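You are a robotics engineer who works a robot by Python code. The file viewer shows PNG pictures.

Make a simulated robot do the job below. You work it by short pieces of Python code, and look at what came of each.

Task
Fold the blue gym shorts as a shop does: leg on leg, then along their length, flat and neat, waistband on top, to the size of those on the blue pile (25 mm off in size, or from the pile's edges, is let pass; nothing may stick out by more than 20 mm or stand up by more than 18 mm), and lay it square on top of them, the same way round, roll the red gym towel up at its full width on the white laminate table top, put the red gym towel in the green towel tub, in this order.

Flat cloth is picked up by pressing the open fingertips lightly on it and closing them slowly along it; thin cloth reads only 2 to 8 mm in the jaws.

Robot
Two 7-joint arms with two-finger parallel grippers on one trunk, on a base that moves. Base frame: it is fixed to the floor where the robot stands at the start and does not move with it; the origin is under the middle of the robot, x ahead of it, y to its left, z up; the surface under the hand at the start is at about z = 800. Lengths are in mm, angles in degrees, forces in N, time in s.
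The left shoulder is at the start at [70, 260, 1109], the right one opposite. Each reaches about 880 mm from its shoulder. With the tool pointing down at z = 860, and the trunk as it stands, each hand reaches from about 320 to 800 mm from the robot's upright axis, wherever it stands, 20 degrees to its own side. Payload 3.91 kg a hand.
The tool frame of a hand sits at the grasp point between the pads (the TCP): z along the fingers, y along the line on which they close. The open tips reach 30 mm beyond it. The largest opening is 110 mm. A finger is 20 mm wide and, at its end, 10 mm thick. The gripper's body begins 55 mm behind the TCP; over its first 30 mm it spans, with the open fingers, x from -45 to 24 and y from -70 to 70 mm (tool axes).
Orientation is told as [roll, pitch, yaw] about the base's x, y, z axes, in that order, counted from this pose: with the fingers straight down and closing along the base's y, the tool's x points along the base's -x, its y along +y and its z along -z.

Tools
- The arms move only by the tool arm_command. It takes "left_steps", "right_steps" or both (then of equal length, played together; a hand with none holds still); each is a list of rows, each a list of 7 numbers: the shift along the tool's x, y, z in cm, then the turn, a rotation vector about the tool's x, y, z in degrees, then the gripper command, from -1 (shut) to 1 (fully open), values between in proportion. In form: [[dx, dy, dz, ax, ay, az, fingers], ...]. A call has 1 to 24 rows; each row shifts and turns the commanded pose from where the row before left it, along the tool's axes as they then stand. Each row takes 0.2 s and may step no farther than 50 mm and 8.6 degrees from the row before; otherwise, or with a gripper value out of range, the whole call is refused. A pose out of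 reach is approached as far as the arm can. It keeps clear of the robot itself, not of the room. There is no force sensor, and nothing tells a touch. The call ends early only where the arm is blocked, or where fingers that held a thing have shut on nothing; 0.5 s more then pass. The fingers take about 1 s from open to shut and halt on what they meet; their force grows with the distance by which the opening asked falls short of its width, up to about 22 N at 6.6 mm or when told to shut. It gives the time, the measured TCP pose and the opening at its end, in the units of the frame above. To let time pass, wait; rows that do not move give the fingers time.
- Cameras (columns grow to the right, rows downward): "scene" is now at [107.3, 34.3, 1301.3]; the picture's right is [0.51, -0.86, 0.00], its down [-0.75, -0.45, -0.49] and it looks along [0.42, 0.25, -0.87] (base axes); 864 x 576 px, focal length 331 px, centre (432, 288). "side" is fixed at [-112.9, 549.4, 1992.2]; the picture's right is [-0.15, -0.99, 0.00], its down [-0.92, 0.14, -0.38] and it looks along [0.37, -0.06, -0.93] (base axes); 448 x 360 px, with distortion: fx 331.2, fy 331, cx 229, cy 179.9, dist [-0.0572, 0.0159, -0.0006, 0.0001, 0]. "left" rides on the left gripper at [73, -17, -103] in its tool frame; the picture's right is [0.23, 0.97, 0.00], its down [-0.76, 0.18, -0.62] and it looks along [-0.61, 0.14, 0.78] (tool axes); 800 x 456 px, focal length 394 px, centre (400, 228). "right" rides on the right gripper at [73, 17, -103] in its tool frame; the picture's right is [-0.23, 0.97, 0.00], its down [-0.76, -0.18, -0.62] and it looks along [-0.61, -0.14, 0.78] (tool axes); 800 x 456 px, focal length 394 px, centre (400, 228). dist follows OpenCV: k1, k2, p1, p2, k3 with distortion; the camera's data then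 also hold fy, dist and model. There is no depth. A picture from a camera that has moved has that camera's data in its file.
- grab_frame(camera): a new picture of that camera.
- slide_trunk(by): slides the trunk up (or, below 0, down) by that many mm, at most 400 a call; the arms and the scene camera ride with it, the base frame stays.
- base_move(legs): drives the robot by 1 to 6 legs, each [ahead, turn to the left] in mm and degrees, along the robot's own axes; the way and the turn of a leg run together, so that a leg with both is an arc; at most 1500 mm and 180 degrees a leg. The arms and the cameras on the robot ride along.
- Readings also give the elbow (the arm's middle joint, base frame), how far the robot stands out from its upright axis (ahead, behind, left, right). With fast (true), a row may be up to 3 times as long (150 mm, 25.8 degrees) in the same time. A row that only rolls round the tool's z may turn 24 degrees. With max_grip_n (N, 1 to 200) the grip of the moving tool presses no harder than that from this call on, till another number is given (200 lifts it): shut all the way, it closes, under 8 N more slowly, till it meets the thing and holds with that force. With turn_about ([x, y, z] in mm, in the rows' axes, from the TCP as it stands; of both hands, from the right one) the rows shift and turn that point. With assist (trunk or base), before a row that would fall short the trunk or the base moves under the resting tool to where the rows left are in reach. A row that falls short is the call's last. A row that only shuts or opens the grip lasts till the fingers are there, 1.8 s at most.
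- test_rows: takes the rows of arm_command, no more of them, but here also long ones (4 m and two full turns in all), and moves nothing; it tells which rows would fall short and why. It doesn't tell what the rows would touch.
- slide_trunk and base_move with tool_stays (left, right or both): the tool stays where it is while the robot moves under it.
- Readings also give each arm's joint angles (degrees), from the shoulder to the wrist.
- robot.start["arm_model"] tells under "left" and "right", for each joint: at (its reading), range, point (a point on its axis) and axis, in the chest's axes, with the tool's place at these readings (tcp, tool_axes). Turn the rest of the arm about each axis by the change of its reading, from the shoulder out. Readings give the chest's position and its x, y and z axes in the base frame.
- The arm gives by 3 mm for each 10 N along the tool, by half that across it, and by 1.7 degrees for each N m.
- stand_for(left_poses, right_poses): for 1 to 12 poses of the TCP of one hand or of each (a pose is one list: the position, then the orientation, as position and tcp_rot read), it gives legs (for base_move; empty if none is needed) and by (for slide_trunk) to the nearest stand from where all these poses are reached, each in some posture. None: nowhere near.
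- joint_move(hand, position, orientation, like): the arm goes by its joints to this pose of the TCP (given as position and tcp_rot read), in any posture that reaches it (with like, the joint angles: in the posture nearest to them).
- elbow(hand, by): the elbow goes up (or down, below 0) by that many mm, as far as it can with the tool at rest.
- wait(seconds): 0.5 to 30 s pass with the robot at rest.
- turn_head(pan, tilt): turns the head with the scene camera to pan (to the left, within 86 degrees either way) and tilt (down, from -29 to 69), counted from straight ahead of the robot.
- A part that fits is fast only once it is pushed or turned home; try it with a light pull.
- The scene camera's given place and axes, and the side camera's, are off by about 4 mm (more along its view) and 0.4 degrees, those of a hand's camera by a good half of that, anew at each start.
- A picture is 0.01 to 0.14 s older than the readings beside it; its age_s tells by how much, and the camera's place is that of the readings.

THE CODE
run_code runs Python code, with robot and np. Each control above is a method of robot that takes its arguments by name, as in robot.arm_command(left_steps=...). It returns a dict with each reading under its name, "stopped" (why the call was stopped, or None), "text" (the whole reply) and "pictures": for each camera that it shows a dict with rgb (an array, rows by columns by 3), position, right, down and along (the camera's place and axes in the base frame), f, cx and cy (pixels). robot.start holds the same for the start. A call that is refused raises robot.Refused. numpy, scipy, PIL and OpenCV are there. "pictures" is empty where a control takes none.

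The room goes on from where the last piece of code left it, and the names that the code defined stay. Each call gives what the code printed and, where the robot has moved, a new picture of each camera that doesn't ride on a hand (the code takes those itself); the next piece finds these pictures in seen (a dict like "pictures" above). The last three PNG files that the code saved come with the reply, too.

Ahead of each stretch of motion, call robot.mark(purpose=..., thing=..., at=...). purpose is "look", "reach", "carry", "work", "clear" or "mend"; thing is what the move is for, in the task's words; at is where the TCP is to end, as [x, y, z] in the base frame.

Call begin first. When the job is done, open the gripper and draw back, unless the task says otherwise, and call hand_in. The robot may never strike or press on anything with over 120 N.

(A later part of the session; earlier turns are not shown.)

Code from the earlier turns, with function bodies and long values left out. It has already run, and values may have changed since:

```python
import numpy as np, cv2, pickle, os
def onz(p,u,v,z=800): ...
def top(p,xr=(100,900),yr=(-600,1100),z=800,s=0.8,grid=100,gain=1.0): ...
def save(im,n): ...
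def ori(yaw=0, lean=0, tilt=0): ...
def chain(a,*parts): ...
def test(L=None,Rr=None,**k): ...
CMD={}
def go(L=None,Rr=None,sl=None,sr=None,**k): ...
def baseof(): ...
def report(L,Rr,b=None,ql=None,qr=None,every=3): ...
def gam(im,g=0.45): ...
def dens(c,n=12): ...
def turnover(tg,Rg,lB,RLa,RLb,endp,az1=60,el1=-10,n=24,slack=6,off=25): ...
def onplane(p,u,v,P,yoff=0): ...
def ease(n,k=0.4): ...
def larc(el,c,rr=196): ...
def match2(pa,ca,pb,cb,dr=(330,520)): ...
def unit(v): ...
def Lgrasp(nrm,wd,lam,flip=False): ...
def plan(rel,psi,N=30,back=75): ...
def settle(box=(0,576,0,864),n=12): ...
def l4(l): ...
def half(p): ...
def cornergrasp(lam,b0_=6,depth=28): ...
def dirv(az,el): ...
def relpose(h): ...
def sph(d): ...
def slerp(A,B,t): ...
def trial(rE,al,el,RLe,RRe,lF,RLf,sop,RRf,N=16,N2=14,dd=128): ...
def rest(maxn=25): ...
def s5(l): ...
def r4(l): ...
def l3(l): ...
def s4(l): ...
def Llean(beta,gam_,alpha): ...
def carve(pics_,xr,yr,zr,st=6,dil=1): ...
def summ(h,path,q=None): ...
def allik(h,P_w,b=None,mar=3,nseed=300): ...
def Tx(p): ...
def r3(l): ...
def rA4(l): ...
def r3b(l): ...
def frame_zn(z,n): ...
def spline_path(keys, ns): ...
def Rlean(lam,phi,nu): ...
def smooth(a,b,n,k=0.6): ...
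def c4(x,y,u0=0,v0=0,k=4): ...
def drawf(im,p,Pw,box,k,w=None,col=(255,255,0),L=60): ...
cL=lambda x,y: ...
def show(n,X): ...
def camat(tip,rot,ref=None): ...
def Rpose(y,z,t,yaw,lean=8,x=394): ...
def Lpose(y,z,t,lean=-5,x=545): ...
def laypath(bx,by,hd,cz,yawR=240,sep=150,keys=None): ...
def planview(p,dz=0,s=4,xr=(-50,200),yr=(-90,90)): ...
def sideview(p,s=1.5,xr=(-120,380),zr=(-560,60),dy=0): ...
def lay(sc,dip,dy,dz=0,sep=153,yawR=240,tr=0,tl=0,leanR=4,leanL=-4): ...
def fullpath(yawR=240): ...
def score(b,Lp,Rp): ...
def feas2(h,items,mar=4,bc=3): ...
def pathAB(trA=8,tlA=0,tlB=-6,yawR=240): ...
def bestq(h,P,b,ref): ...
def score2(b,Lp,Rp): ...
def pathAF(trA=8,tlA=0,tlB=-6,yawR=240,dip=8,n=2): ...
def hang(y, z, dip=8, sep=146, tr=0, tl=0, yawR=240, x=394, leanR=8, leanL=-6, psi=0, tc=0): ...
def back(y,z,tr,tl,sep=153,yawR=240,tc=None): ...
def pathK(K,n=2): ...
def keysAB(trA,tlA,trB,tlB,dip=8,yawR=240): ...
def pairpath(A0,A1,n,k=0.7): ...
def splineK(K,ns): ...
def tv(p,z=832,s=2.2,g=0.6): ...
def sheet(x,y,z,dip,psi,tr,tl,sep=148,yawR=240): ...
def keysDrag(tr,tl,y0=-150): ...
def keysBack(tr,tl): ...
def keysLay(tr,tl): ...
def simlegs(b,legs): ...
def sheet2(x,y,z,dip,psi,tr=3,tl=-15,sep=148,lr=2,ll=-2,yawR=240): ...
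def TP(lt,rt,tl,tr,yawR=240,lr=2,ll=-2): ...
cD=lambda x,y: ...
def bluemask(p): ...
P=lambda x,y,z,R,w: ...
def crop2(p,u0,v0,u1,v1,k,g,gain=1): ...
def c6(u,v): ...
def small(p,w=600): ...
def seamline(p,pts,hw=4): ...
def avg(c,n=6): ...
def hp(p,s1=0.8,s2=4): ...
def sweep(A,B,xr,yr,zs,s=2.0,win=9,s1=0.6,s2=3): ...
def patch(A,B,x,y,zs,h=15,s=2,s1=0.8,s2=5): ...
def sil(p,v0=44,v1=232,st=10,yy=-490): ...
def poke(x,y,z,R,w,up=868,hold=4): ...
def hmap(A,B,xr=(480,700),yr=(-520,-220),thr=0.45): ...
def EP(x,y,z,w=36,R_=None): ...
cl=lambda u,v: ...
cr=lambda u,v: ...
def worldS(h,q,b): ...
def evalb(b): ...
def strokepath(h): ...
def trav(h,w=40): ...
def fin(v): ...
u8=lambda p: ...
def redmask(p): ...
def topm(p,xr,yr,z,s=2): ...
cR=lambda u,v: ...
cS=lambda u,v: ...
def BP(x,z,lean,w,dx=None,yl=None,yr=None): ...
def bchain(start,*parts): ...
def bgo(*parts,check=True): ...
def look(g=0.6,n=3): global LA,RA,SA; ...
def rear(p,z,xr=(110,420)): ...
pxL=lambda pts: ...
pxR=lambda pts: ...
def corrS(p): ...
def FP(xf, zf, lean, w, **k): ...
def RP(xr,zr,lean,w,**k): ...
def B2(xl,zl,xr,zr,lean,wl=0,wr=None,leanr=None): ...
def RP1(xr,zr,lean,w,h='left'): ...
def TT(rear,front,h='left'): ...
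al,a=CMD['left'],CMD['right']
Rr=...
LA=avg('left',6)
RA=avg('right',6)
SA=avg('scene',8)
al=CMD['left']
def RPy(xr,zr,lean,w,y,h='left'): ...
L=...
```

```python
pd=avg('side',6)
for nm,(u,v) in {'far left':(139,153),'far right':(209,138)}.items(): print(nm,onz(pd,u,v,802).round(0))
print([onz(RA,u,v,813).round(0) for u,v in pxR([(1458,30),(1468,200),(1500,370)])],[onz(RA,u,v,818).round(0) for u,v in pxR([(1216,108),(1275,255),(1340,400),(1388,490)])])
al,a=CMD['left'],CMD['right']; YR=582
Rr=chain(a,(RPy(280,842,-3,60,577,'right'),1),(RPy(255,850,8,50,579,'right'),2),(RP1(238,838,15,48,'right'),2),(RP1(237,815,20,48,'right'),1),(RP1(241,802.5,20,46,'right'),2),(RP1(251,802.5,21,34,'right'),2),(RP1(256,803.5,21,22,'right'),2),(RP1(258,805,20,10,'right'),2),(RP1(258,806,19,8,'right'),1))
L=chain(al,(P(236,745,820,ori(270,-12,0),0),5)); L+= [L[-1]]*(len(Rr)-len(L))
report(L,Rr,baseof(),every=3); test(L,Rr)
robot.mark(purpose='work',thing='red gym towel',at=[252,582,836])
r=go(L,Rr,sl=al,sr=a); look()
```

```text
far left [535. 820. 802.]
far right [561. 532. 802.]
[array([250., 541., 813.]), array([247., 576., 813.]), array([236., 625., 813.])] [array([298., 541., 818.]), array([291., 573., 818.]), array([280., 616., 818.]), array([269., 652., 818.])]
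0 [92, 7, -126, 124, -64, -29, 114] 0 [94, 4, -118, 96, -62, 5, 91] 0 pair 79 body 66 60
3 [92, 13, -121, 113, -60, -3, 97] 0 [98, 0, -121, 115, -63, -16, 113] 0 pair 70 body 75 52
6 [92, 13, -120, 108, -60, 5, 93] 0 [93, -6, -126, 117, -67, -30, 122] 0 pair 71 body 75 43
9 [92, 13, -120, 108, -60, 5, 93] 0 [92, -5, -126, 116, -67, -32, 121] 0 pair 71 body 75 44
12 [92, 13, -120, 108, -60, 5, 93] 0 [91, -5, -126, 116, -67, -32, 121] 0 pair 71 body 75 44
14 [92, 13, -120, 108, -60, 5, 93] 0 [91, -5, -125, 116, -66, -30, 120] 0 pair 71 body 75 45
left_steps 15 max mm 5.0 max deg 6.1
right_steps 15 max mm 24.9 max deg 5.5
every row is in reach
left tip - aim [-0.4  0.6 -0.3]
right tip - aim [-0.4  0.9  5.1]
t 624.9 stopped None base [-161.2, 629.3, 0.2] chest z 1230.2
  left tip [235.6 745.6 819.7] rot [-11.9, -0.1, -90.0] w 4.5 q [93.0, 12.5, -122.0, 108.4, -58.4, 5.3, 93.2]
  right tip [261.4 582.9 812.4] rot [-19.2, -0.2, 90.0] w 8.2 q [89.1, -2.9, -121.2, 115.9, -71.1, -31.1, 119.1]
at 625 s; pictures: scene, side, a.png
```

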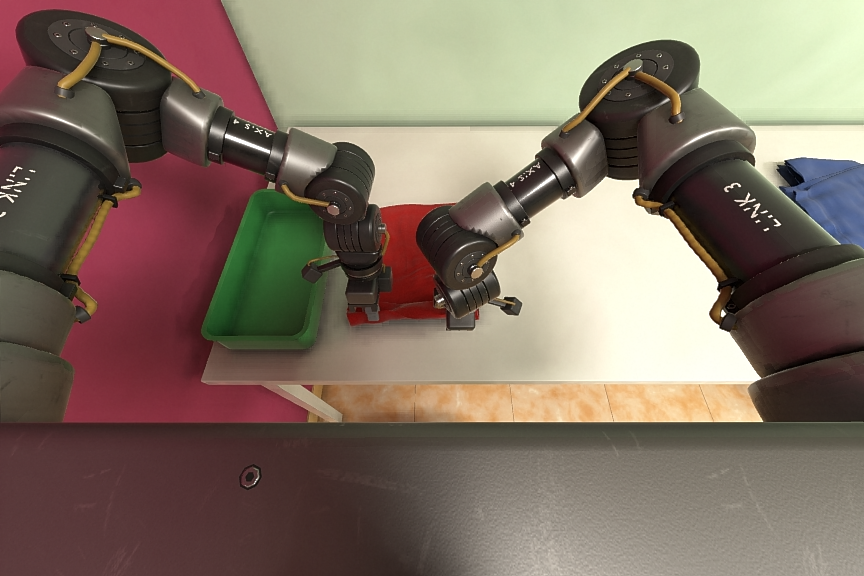

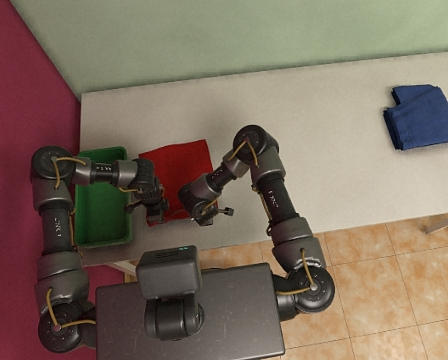

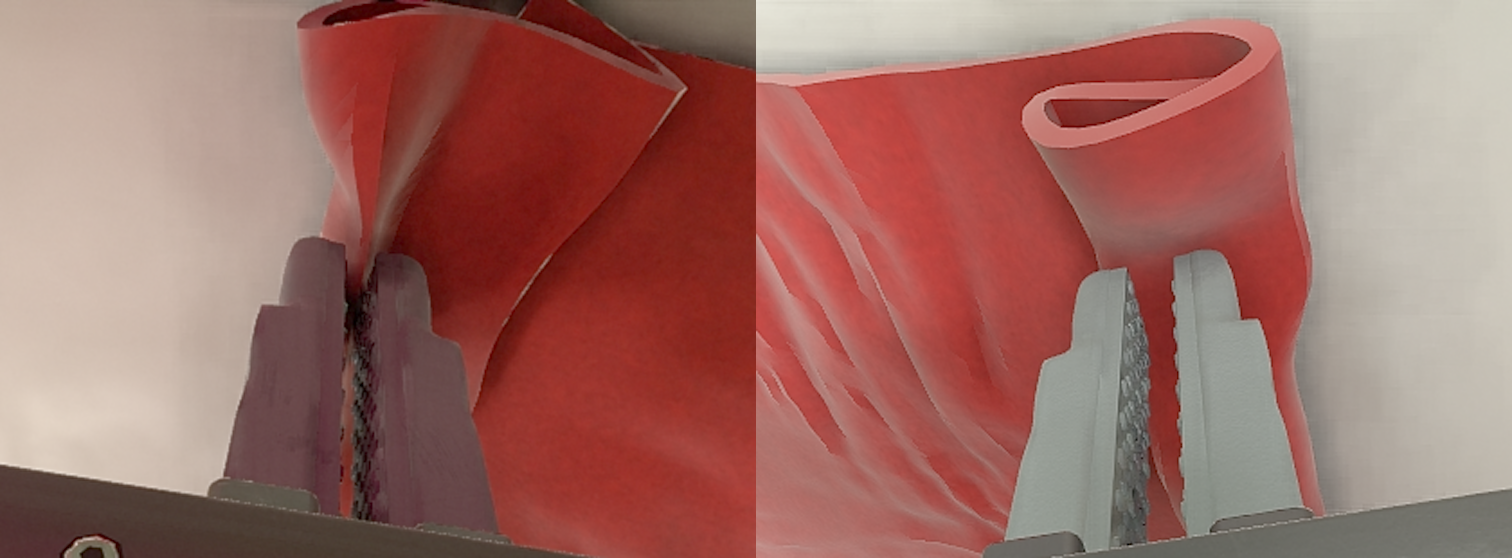

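```python
a=CMD['right']
Rr=chain(a,(RP1(256,822,19,8,'right'),1),(RP1(246,840,19,20,'right'),1),(RP1(222,840,19,50,'right'),3))
robot.mark(purpose='mend',thing='red gym towel',at=[236,582,836])
r=go(None,Rr,sr=a); look(); save(gam(top(corrS(SA),xr=(180,420),yr=(500,840),z=812,s=3.5,grid=20),0.6),'b.png')
```

```text
right tip - aim [ 0.2 -0.7 -0.6]
t 626.4 stopped None base [-161.3, 629.3, 0.2] chest z 1229.9
  left tip [236.6 745.4 819.1] rot [-12.0, -0.1, -90.0] w 4.5 q [93.1, 12.5, -122.2, 108.4, -58.3, 5.4, 93.2]
  right tip [245.8 581.3 847.6] rot [-19.1, -0.2, 90.1] w 49.9 q [96.2, -5.8, -122.0, 123.1, -70.4, -27.4, 127.7]
at 626 s; pictures: scene, side, a.png, b.png
```

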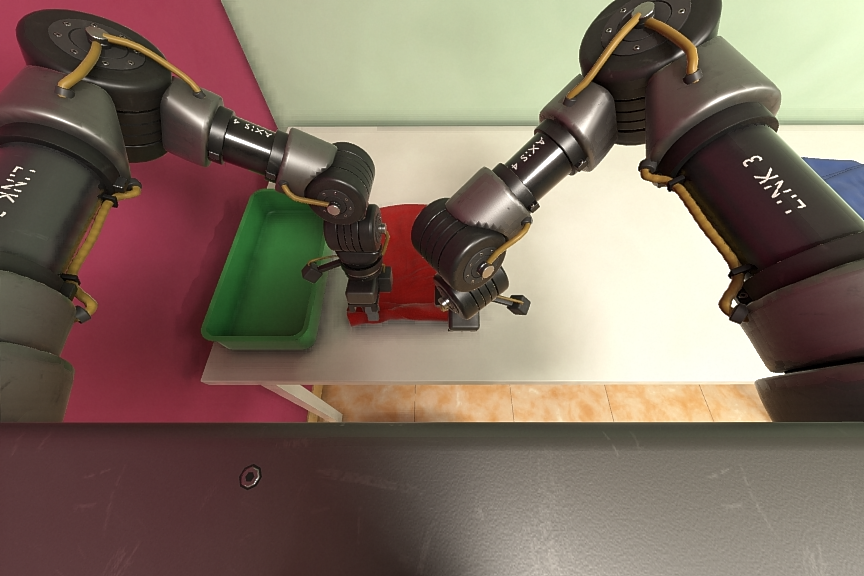

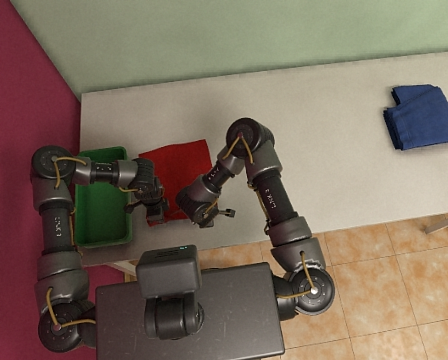

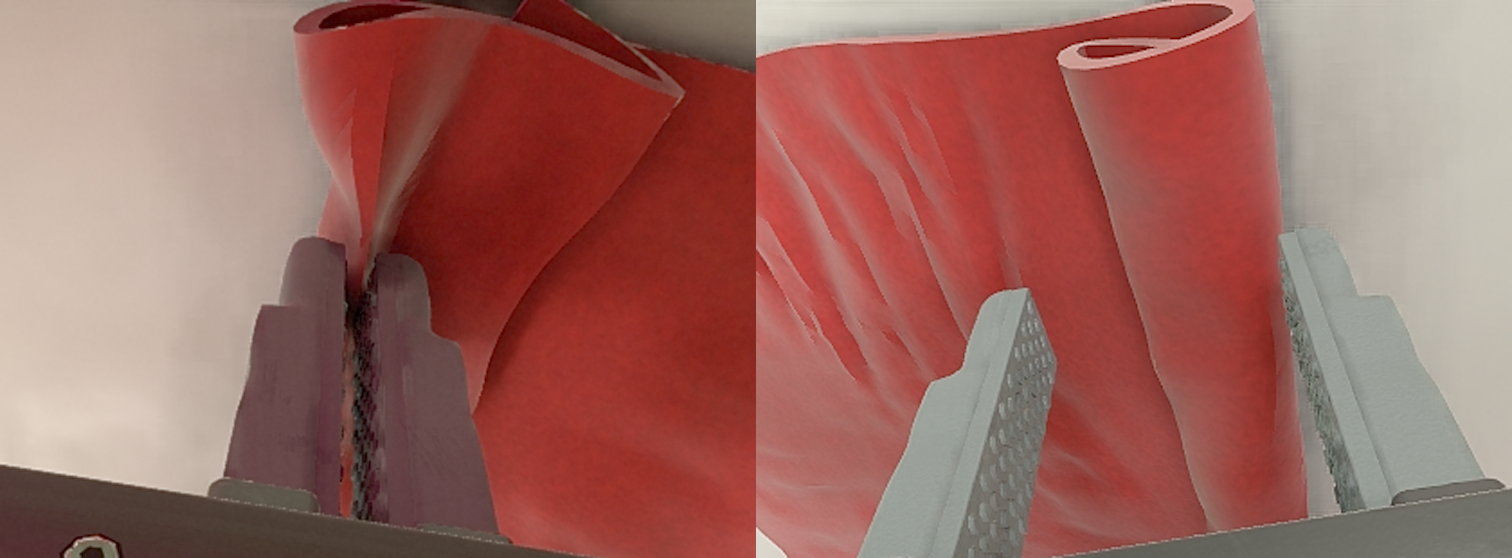

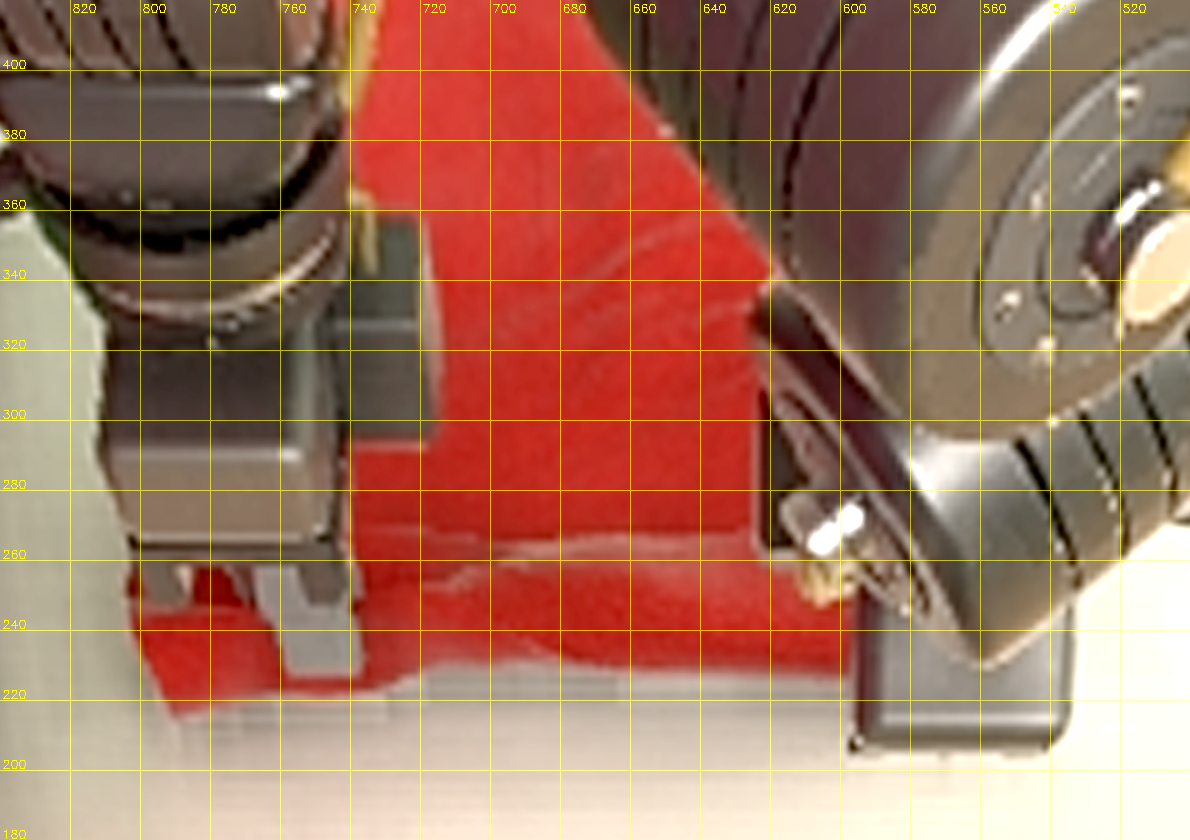

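```python
print([onz(RA,u,v,810).round(0) for u,v in pxR([(1256,20),(1278,150),(1283,250),(1305,480)])],[onz(RA,u,v,813).round(0) for u,v in pxR([(1058,60),(1120,260),(1160,385)])])
a=CMD['right']
Rr=chain(a,(RP1(216,822,20,46,'right'),1),(RP1(217,802.5,20,45,'right'),2),(RP1(226,802.5,21,33,'right'),2),(RP1(231,803.5,21,21,'right'),2),(RP1(233,805,20,9,'right'),2),(RP1(236,807.5,19,0,'right'),1),(RP1(236,808,19,0,'right'),1))
robot.mark(purpose='work',thing='red gym towel',at=[226,582,836])
r=go(None,Rr,sr=a); look()
```

```text
[array([226., 540., 810.]), array([225., 566., 810.]), array([227., 591., 810.]), array([229., 673., 810.])] [array([271., 540., 813.]), array([270., 590., 813.]), array([268., 633., 813.])]
right tip - aim [ 0.9 -0.1  2.5]
t 629.7 stopped None base [-161.3, 629.3, 0.2] chest z 1229.9
  left tip [236.2 745.7 819. ] rot [-12.0, -0.1, -90.0] w 4.5 q [93.1, 12.5, -122.2, 108.4, -58.3, 5.3, 93.2]
  right tip [236.9 581.9 810.5] rot [-19.2, 0.0, 90.3] w 8.6 q [90.7, -6.9, -125.0, 120.0, -70.1, -32.0, 126.7]
at 630 s; pictures: scene, side, a.png
```

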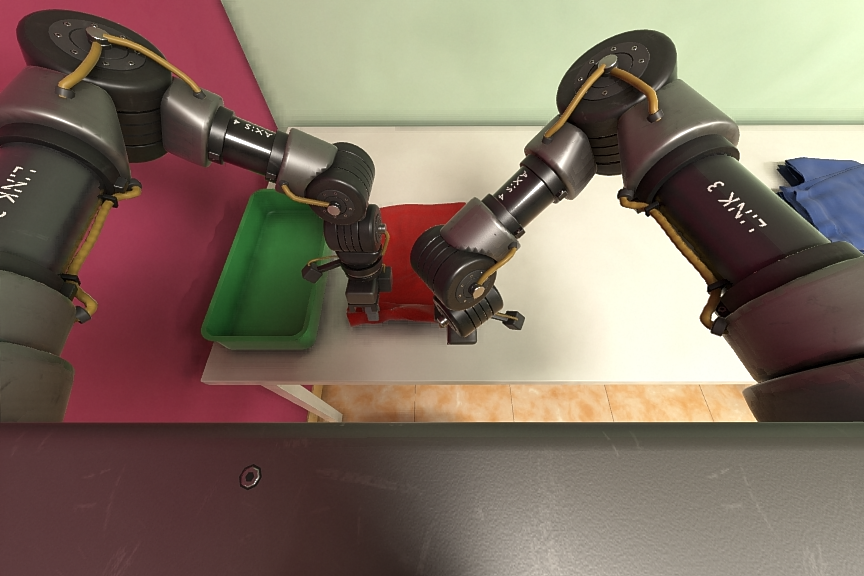

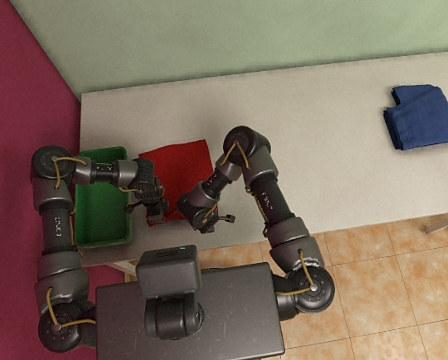

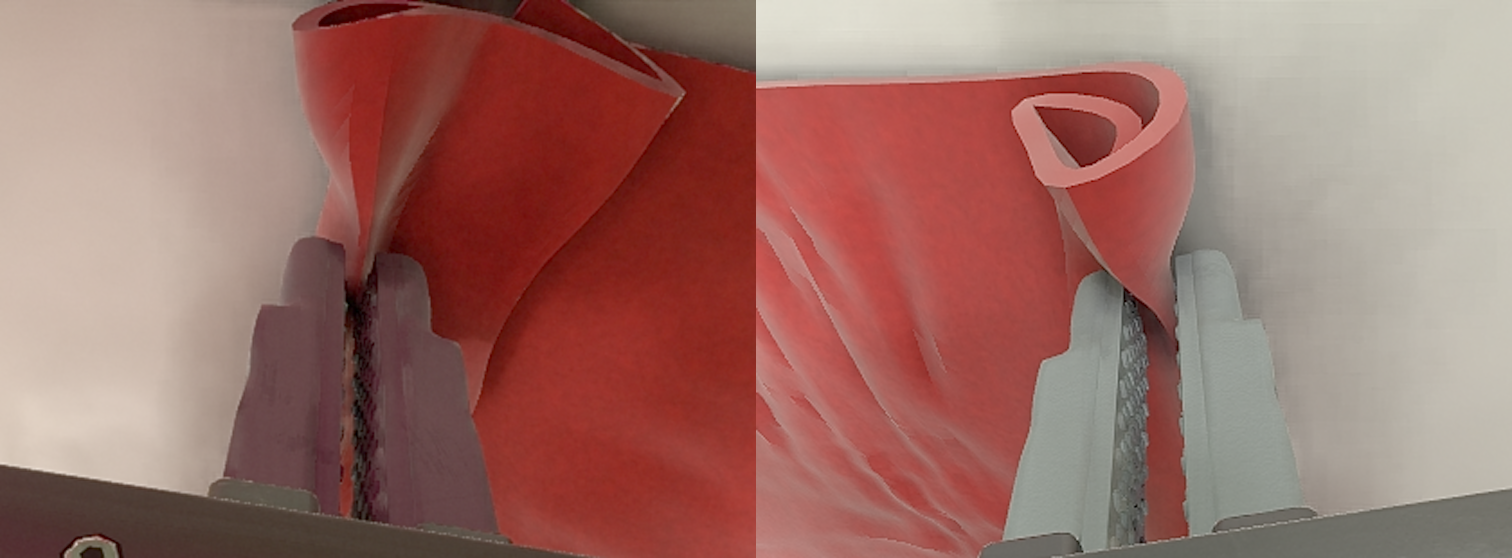

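```python
r=bgo((B2(233,818,226,814,-12,leanr=11),1),(B2(228,817,213,815,-12,leanr=-2),2),(B2(231,829,220,828,-18,leanr=-15),2),(B2(246,837,240,837,-32),2),(B2(266,831,263,831,-45),2))
look(); save(crop2(SA,320,230,510,360,6,0.6),'b.png'); print(rear(corrS(SA),814))
```

```text
left tip - aim [ 0.4  0.6 -0.8]
right tip - aim [ 0.3 -0.8  0.1]
t 632.2 stopped None base [-161.3, 629.3, 0.2] chest z 1229.7
  left tip [266.4 745.6 830.2] rot [-44.9, -0.2, -90.0] w 4.5 q [88.8, -3.2, -137.7, 62.9, -67.9, 60.5, 58.7]
  right tip [263.3 581.2 831.1] rot [44.8, 0.0, 90.1] w 7.0 q [87.1, -12.3, -138.3, 54.6, -68.7, 65.3, 60.8]
[238, 236, 236, 238, 242, 245, 245, 236, 234, None]
at 632 s; pictures: scene, side, a.png, b.png
```

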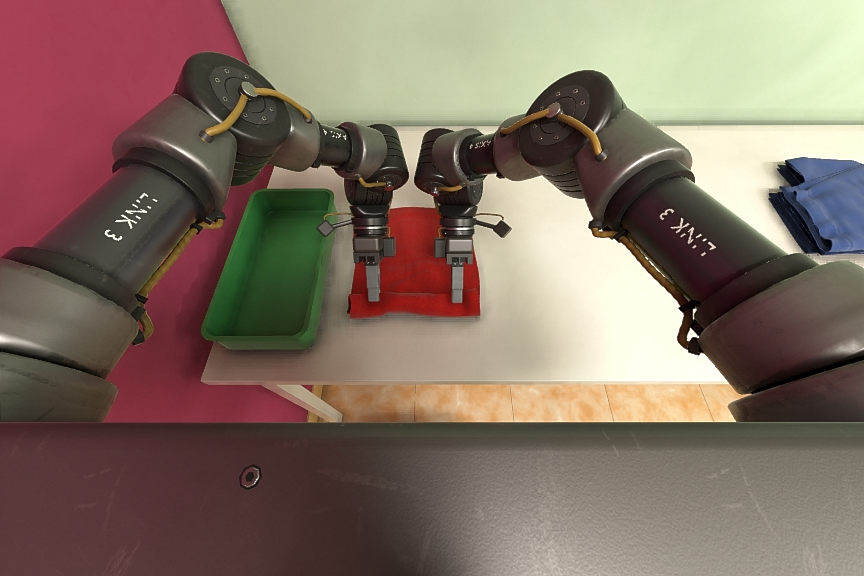

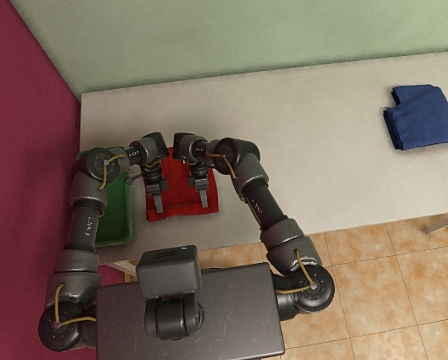

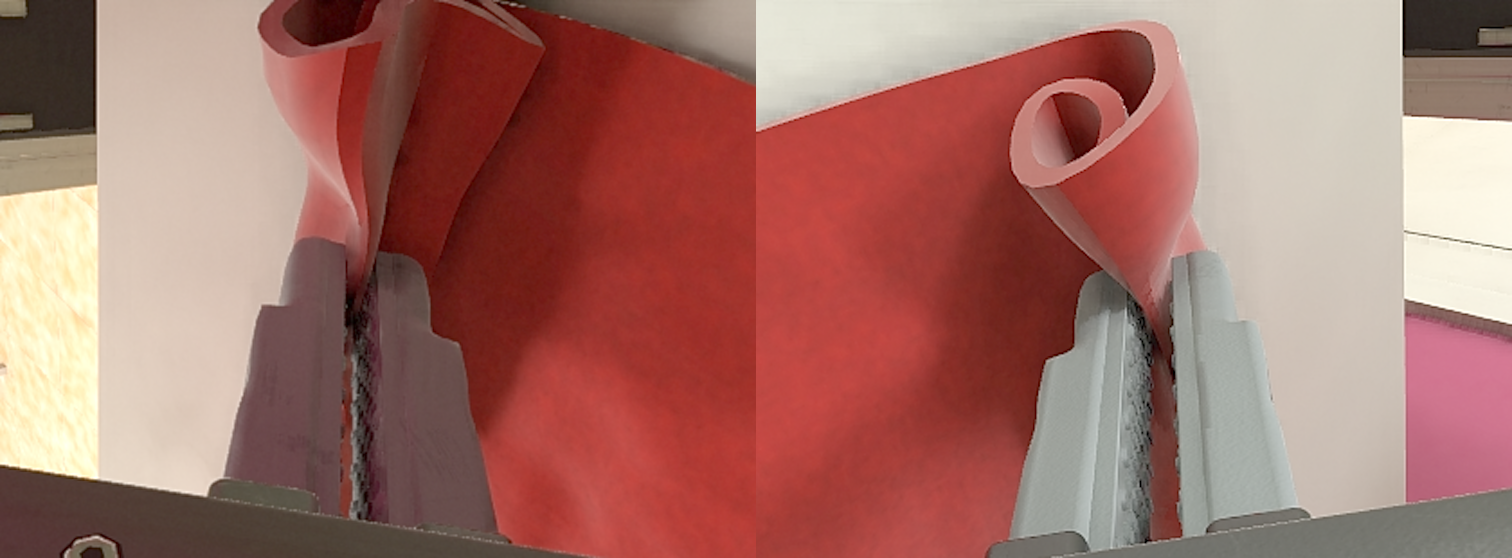

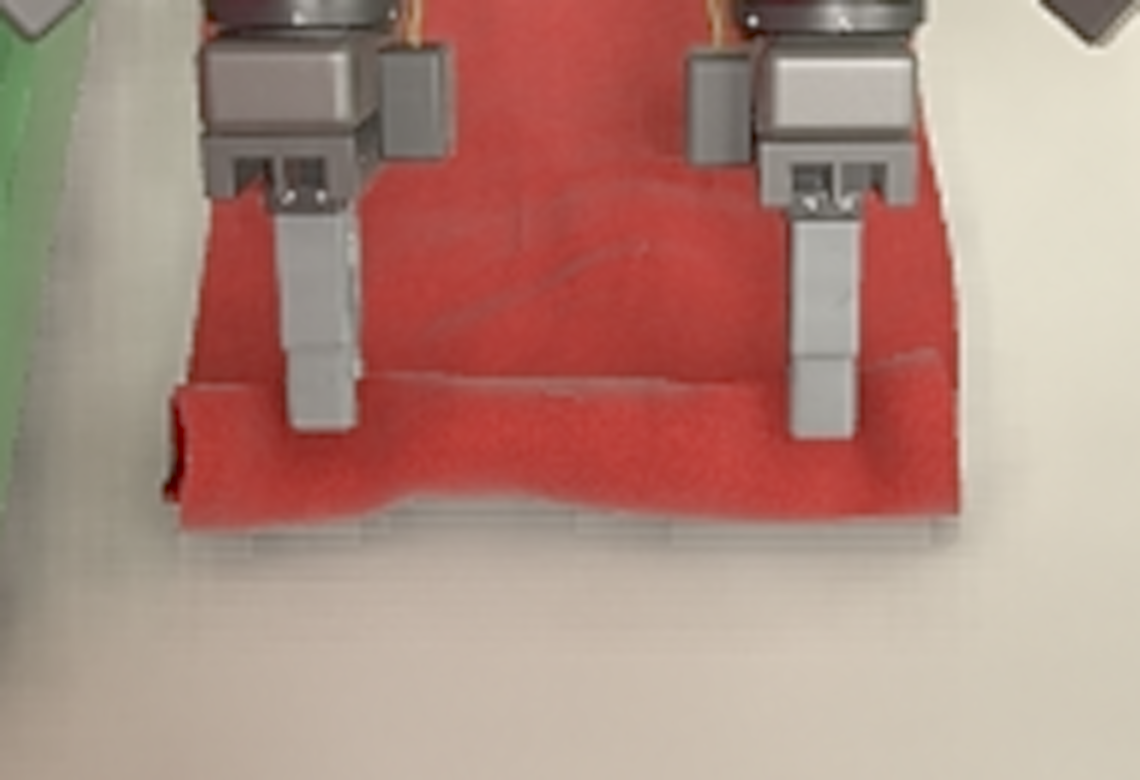

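```python
r=bgo((B2(284,824,278,824,-40),2),(B2(289,820,282,820,-39),1),(B2(287,824,280,824,-37,26),3),(B2(301,826,296,826,-30,32),2))
look(); save(crop2(SA,320,230,510,360,6,0.6),'b.png'); print(rear(corrS(SA),814))
```

```text
left tip - aim [ 0.1  1.2 -0.3]
right tip - aim [ 0.8 -0.6 -0.9]
t 634.8 stopped None base [-161.3, 629.3, 0.2] chest z 1229.6
  left tip [301.1 746.2 825.7] rot [-30.0, -0.1, -90.1] w 31.8 q [91.4, 3.4, -128.1, 72.7, -64.7, 40.2, 67.6]
  right tip [296.8 581.4 825.1] rot [30.1, 0.1, 90.2] w 32.2 q [89.2, -5.4, -125.9, 64.8, -67.2, 42.4, 69.2]
[255, 259, 257, 254, 252, 252, 252, 252, 248, None]
at 635 s; pictures: scene, side, a.png, b.png
```

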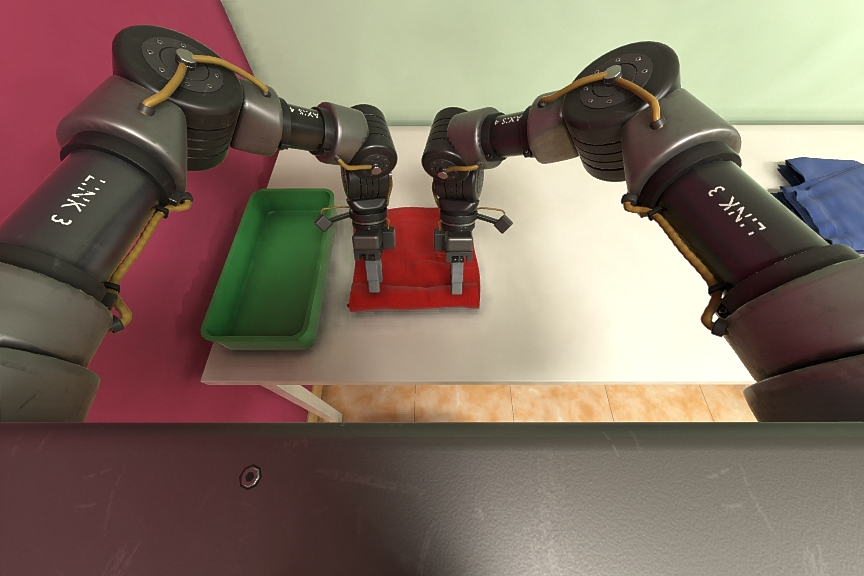

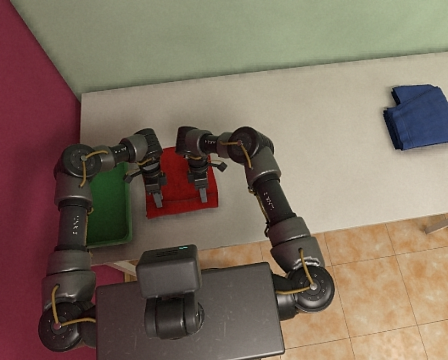

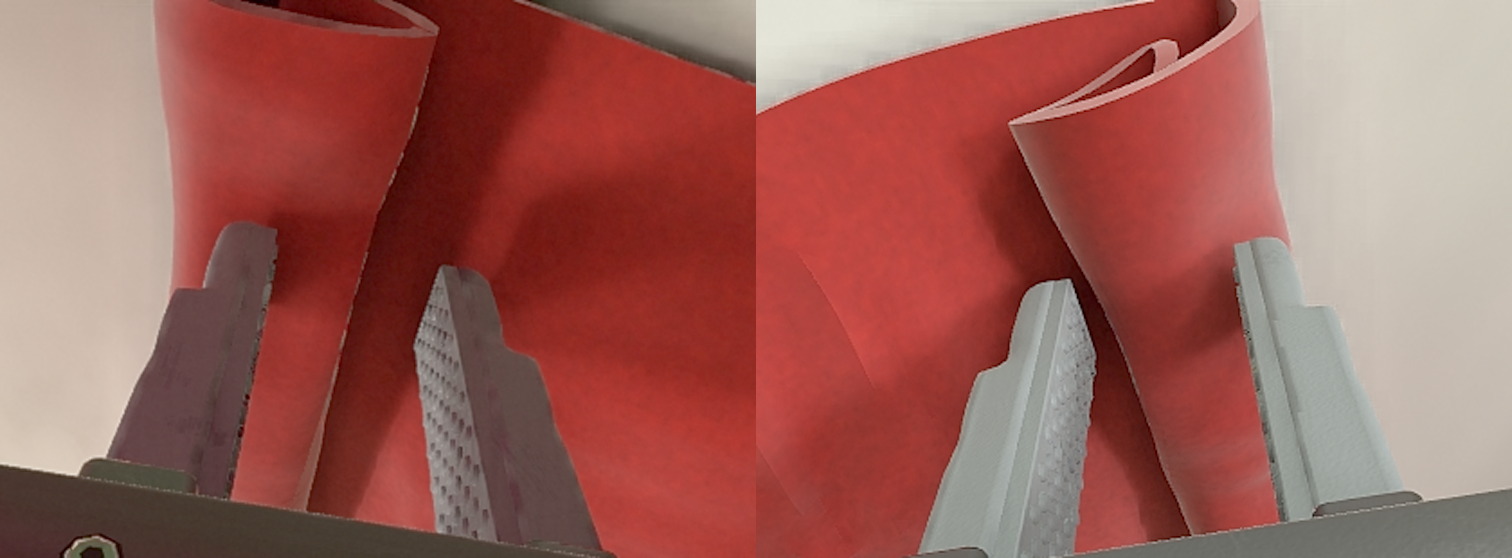

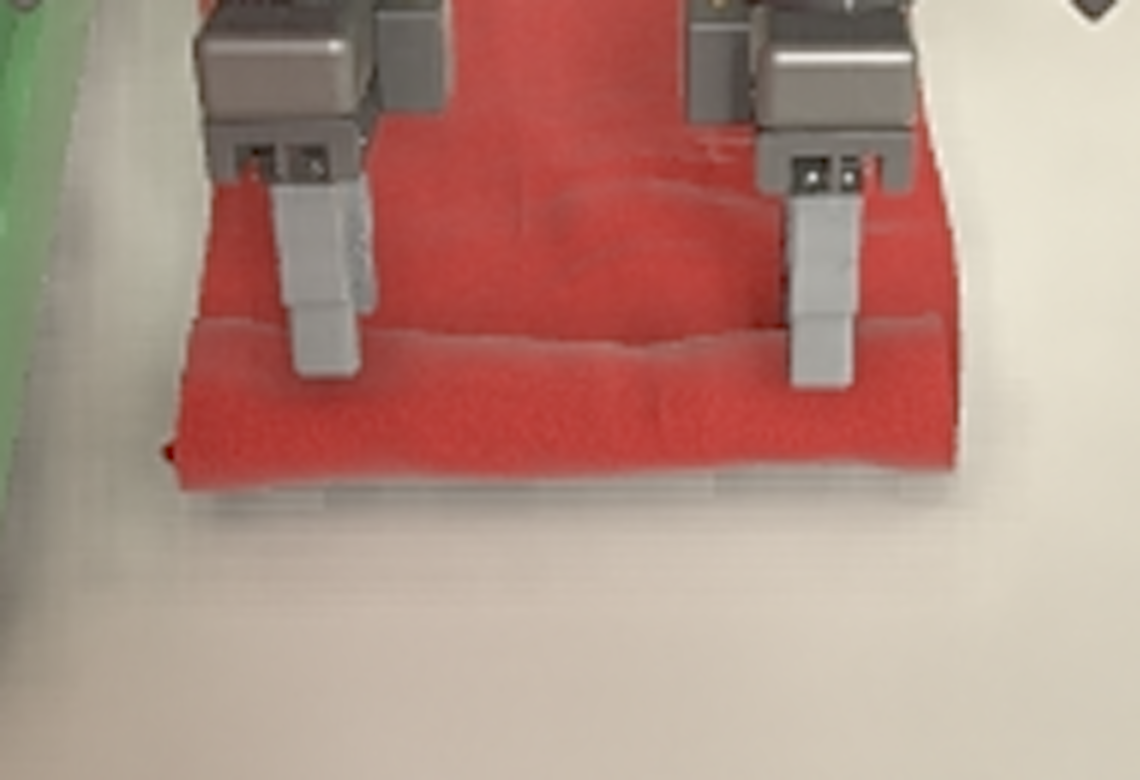

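```python
YL,YR=746,580
r=bgo((RP(283,848,-22,40),1),(RP(255,852,-4,62),3),(RP(238,842,8,76),2))
look(); print(rear(corrS(SA),814))
```

```text
left tip - aim [ 0.1  0.4 -0.9]
right tip - aim [ 0.7  0.  -0.4]
t 636.6 stopped None base [-161.3, 629.3, 0.2] chest z 1227.9
  left tip [275.8 746.4 846.4] rot [8.2, 0.0, -90.1] w 75.5 q [98.1, 11.2, -122.7, 119.1, -60.7, -15.3, 103.8]
  right tip [276.4 580.  846.9] rot [-7.8, 0.0, 90.1] w 76.2 q [95.9, 2.4, -117.8, 111.7, -64.5, -11.8, 107.1]
[256, None, 258, 256, 254, 252, 254, None, 250, None]
at 637 s; pictures: scene, side, a.png
```

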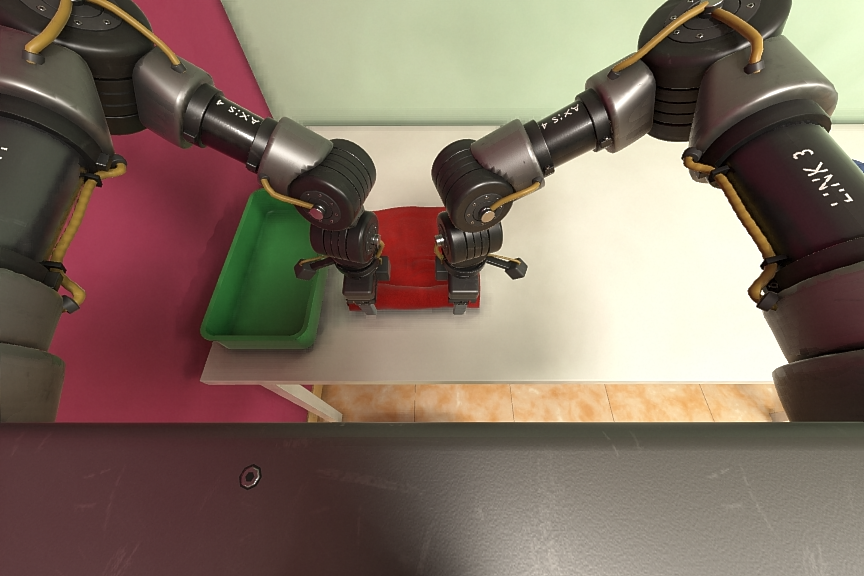

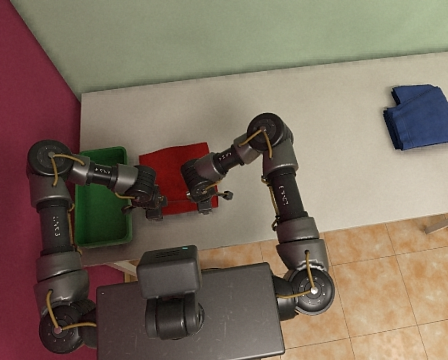

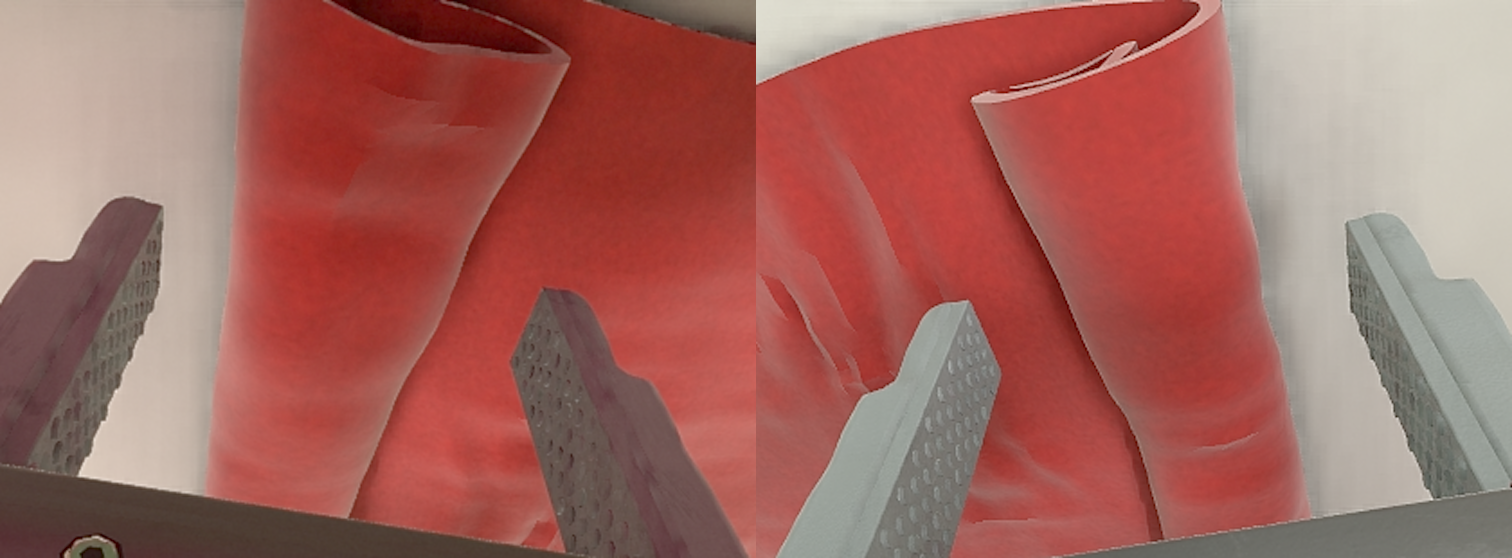

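```python
print('R',[onz(RA,u,v,814).round(0) for u,v in pxR([(1238,150),(1260,290),(1283,370),(1000,170),(1060,300),(1120,410)])])
print('L',[onz(LA,u,v,814).round(0) for u,v in pxL([(238,150),(225,320),(490,205),(440,320),(385,420)])])
def RP2(xr,zr,lean,w,d=0):
    return (RP1(xr+d,zr,lean,w,'left'),RP1(xr,zr,lean,w,'right'))
r=bgo((RP2(241,815,10,80,-3),1),(RP2(247,802.8,12,80,-4),2),(RP2(260,802.8,13,80,-4),2),(RP2(267,807,13,80,-3),1),(RP2(273,818,13,80,-2),2),(RP2(284,829,12,80,-1),2),(RP2(298,835,10,80),2))
look(); save(crop2(SA,320,230,510,360,6,0.6),'b.png')
```

```text
R [array([258., 564., 814.]), array([258., 600., 814.]), array([255., 626., 814.]), array([315., 558., 814.]), array([311., 595., 814.]), array([305., 635., 814.])]
L [array([249., 761., 814.]), array([251., 716., 814.]), array([311., 759., 814.]), array([309., 724., 814.]), array([303., 687., 814.])]
left tip - aim [-0.2  1.1  0. ]
right tip - aim [ 0.7 -0.1 -0.2]
t 639.7 stopped None base [-161.3, 629.3, 0.2] chest z 1228.6
  left tip [337.2 747.1 842. ] rot [10.2, 0.0, -90.1] w 79.5 q [97.0, 12.4, -122.2, 107.6, -59.2, -12.5, 92.5]
  right tip [338.1 579.9 841.7] rot [-9.8, 0.0, 90.1] w 80.2 q [95.5, 3.0, -119.2, 100.2, -61.6, -9.3, 95.8]
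at 640 s; pictures: scene, side, a.png, b.png
```

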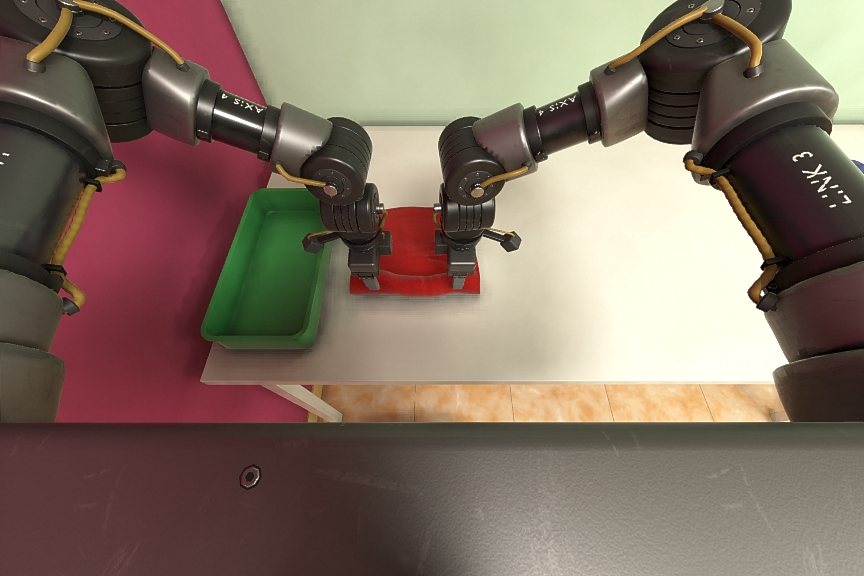

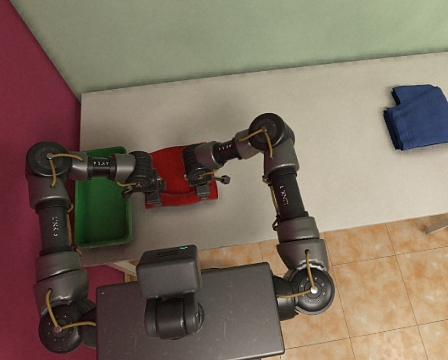

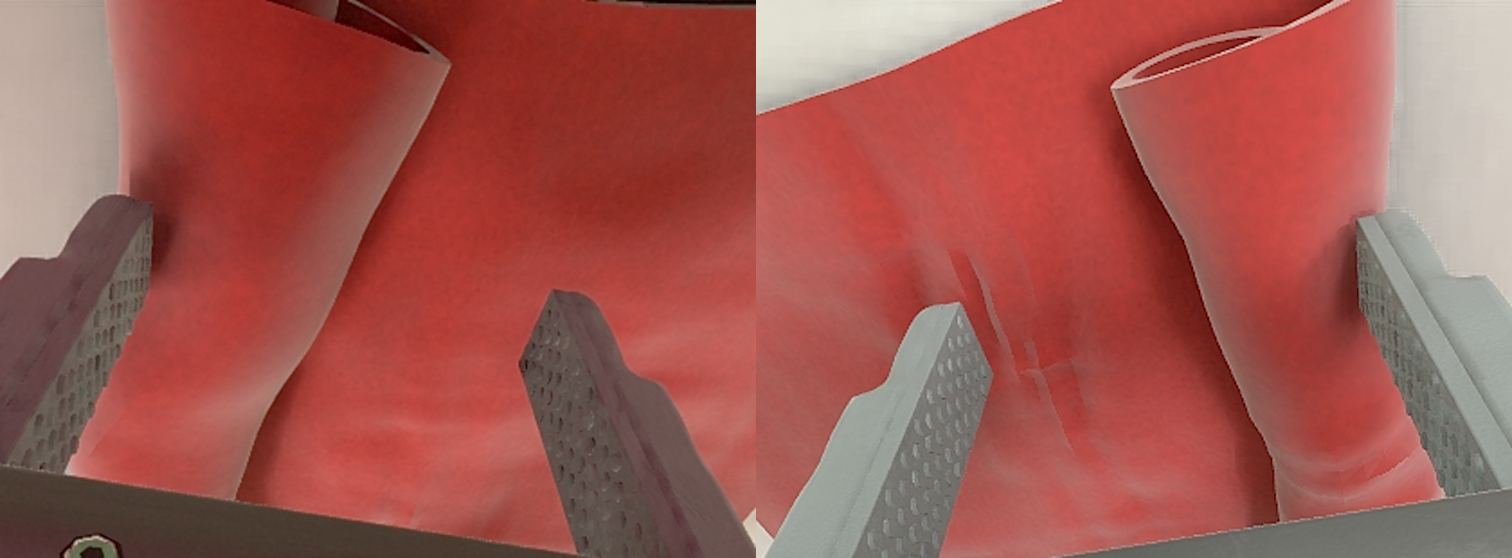

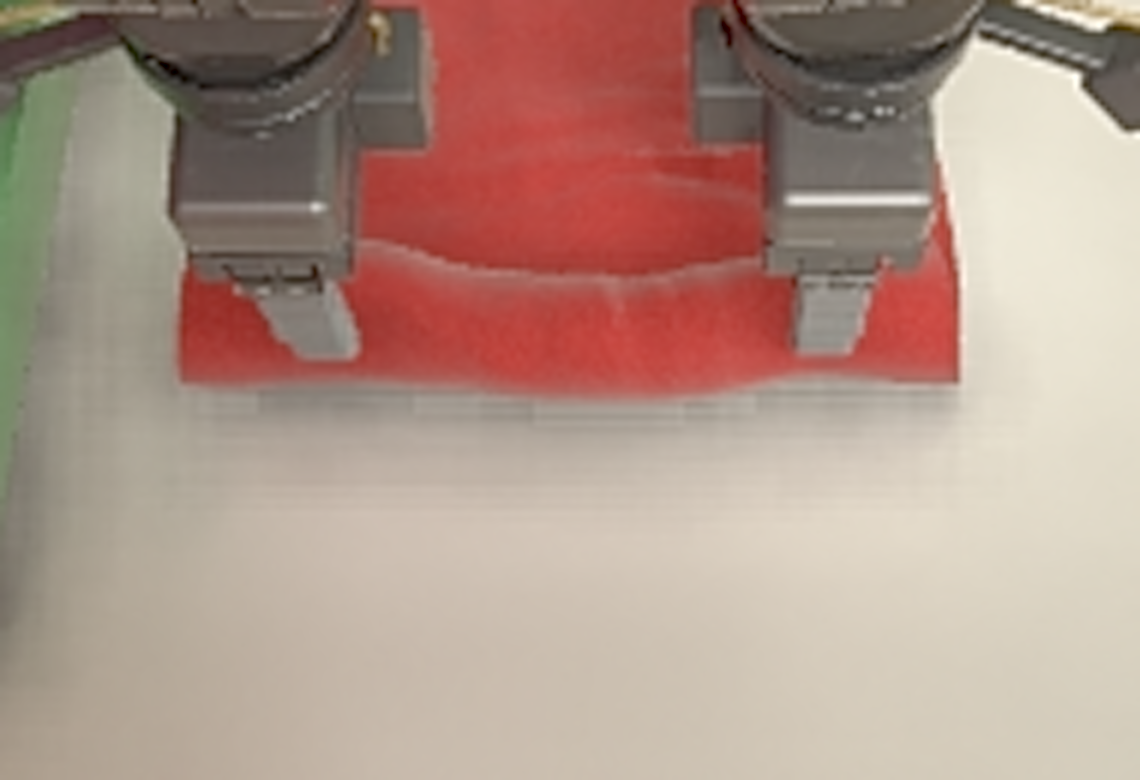

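```python
r=bgo((RP2(316,837,8,80),2),(RP2(334,834,5,80),2),(RP2(349,827,2,80),2))
look(); save(crop2(SA,320,210,510,340,6,0.6),'b.png'); print(rear(corrS(SA),816))
```

```text
left tip - aim [-0.8  1.   0.3]
right tip - aim [0.1 0.  0.2]
t 641.3 stopped None base [-161.3, 629.3, 0.2] chest z 1229.8
  left tip [388.2 747.  828.7] rot [1.9, 0.1, -90.1] w 79.5 q [95.0, 9.6, -123.4, 87.0, -57.3, 4.6, 77.8]
  right tip [389.1 580.  828.6] rot [-1.9, 0.1, 90.1] w 80.3 q [92.9, 0.7, -120.4, 79.1, -60.3, 6.5, 79.6]
[310, 310, 313, 313, 310, 310, 310, 308, 306, None]
at 642 s; pictures: scene, side, a.png, b.png
```

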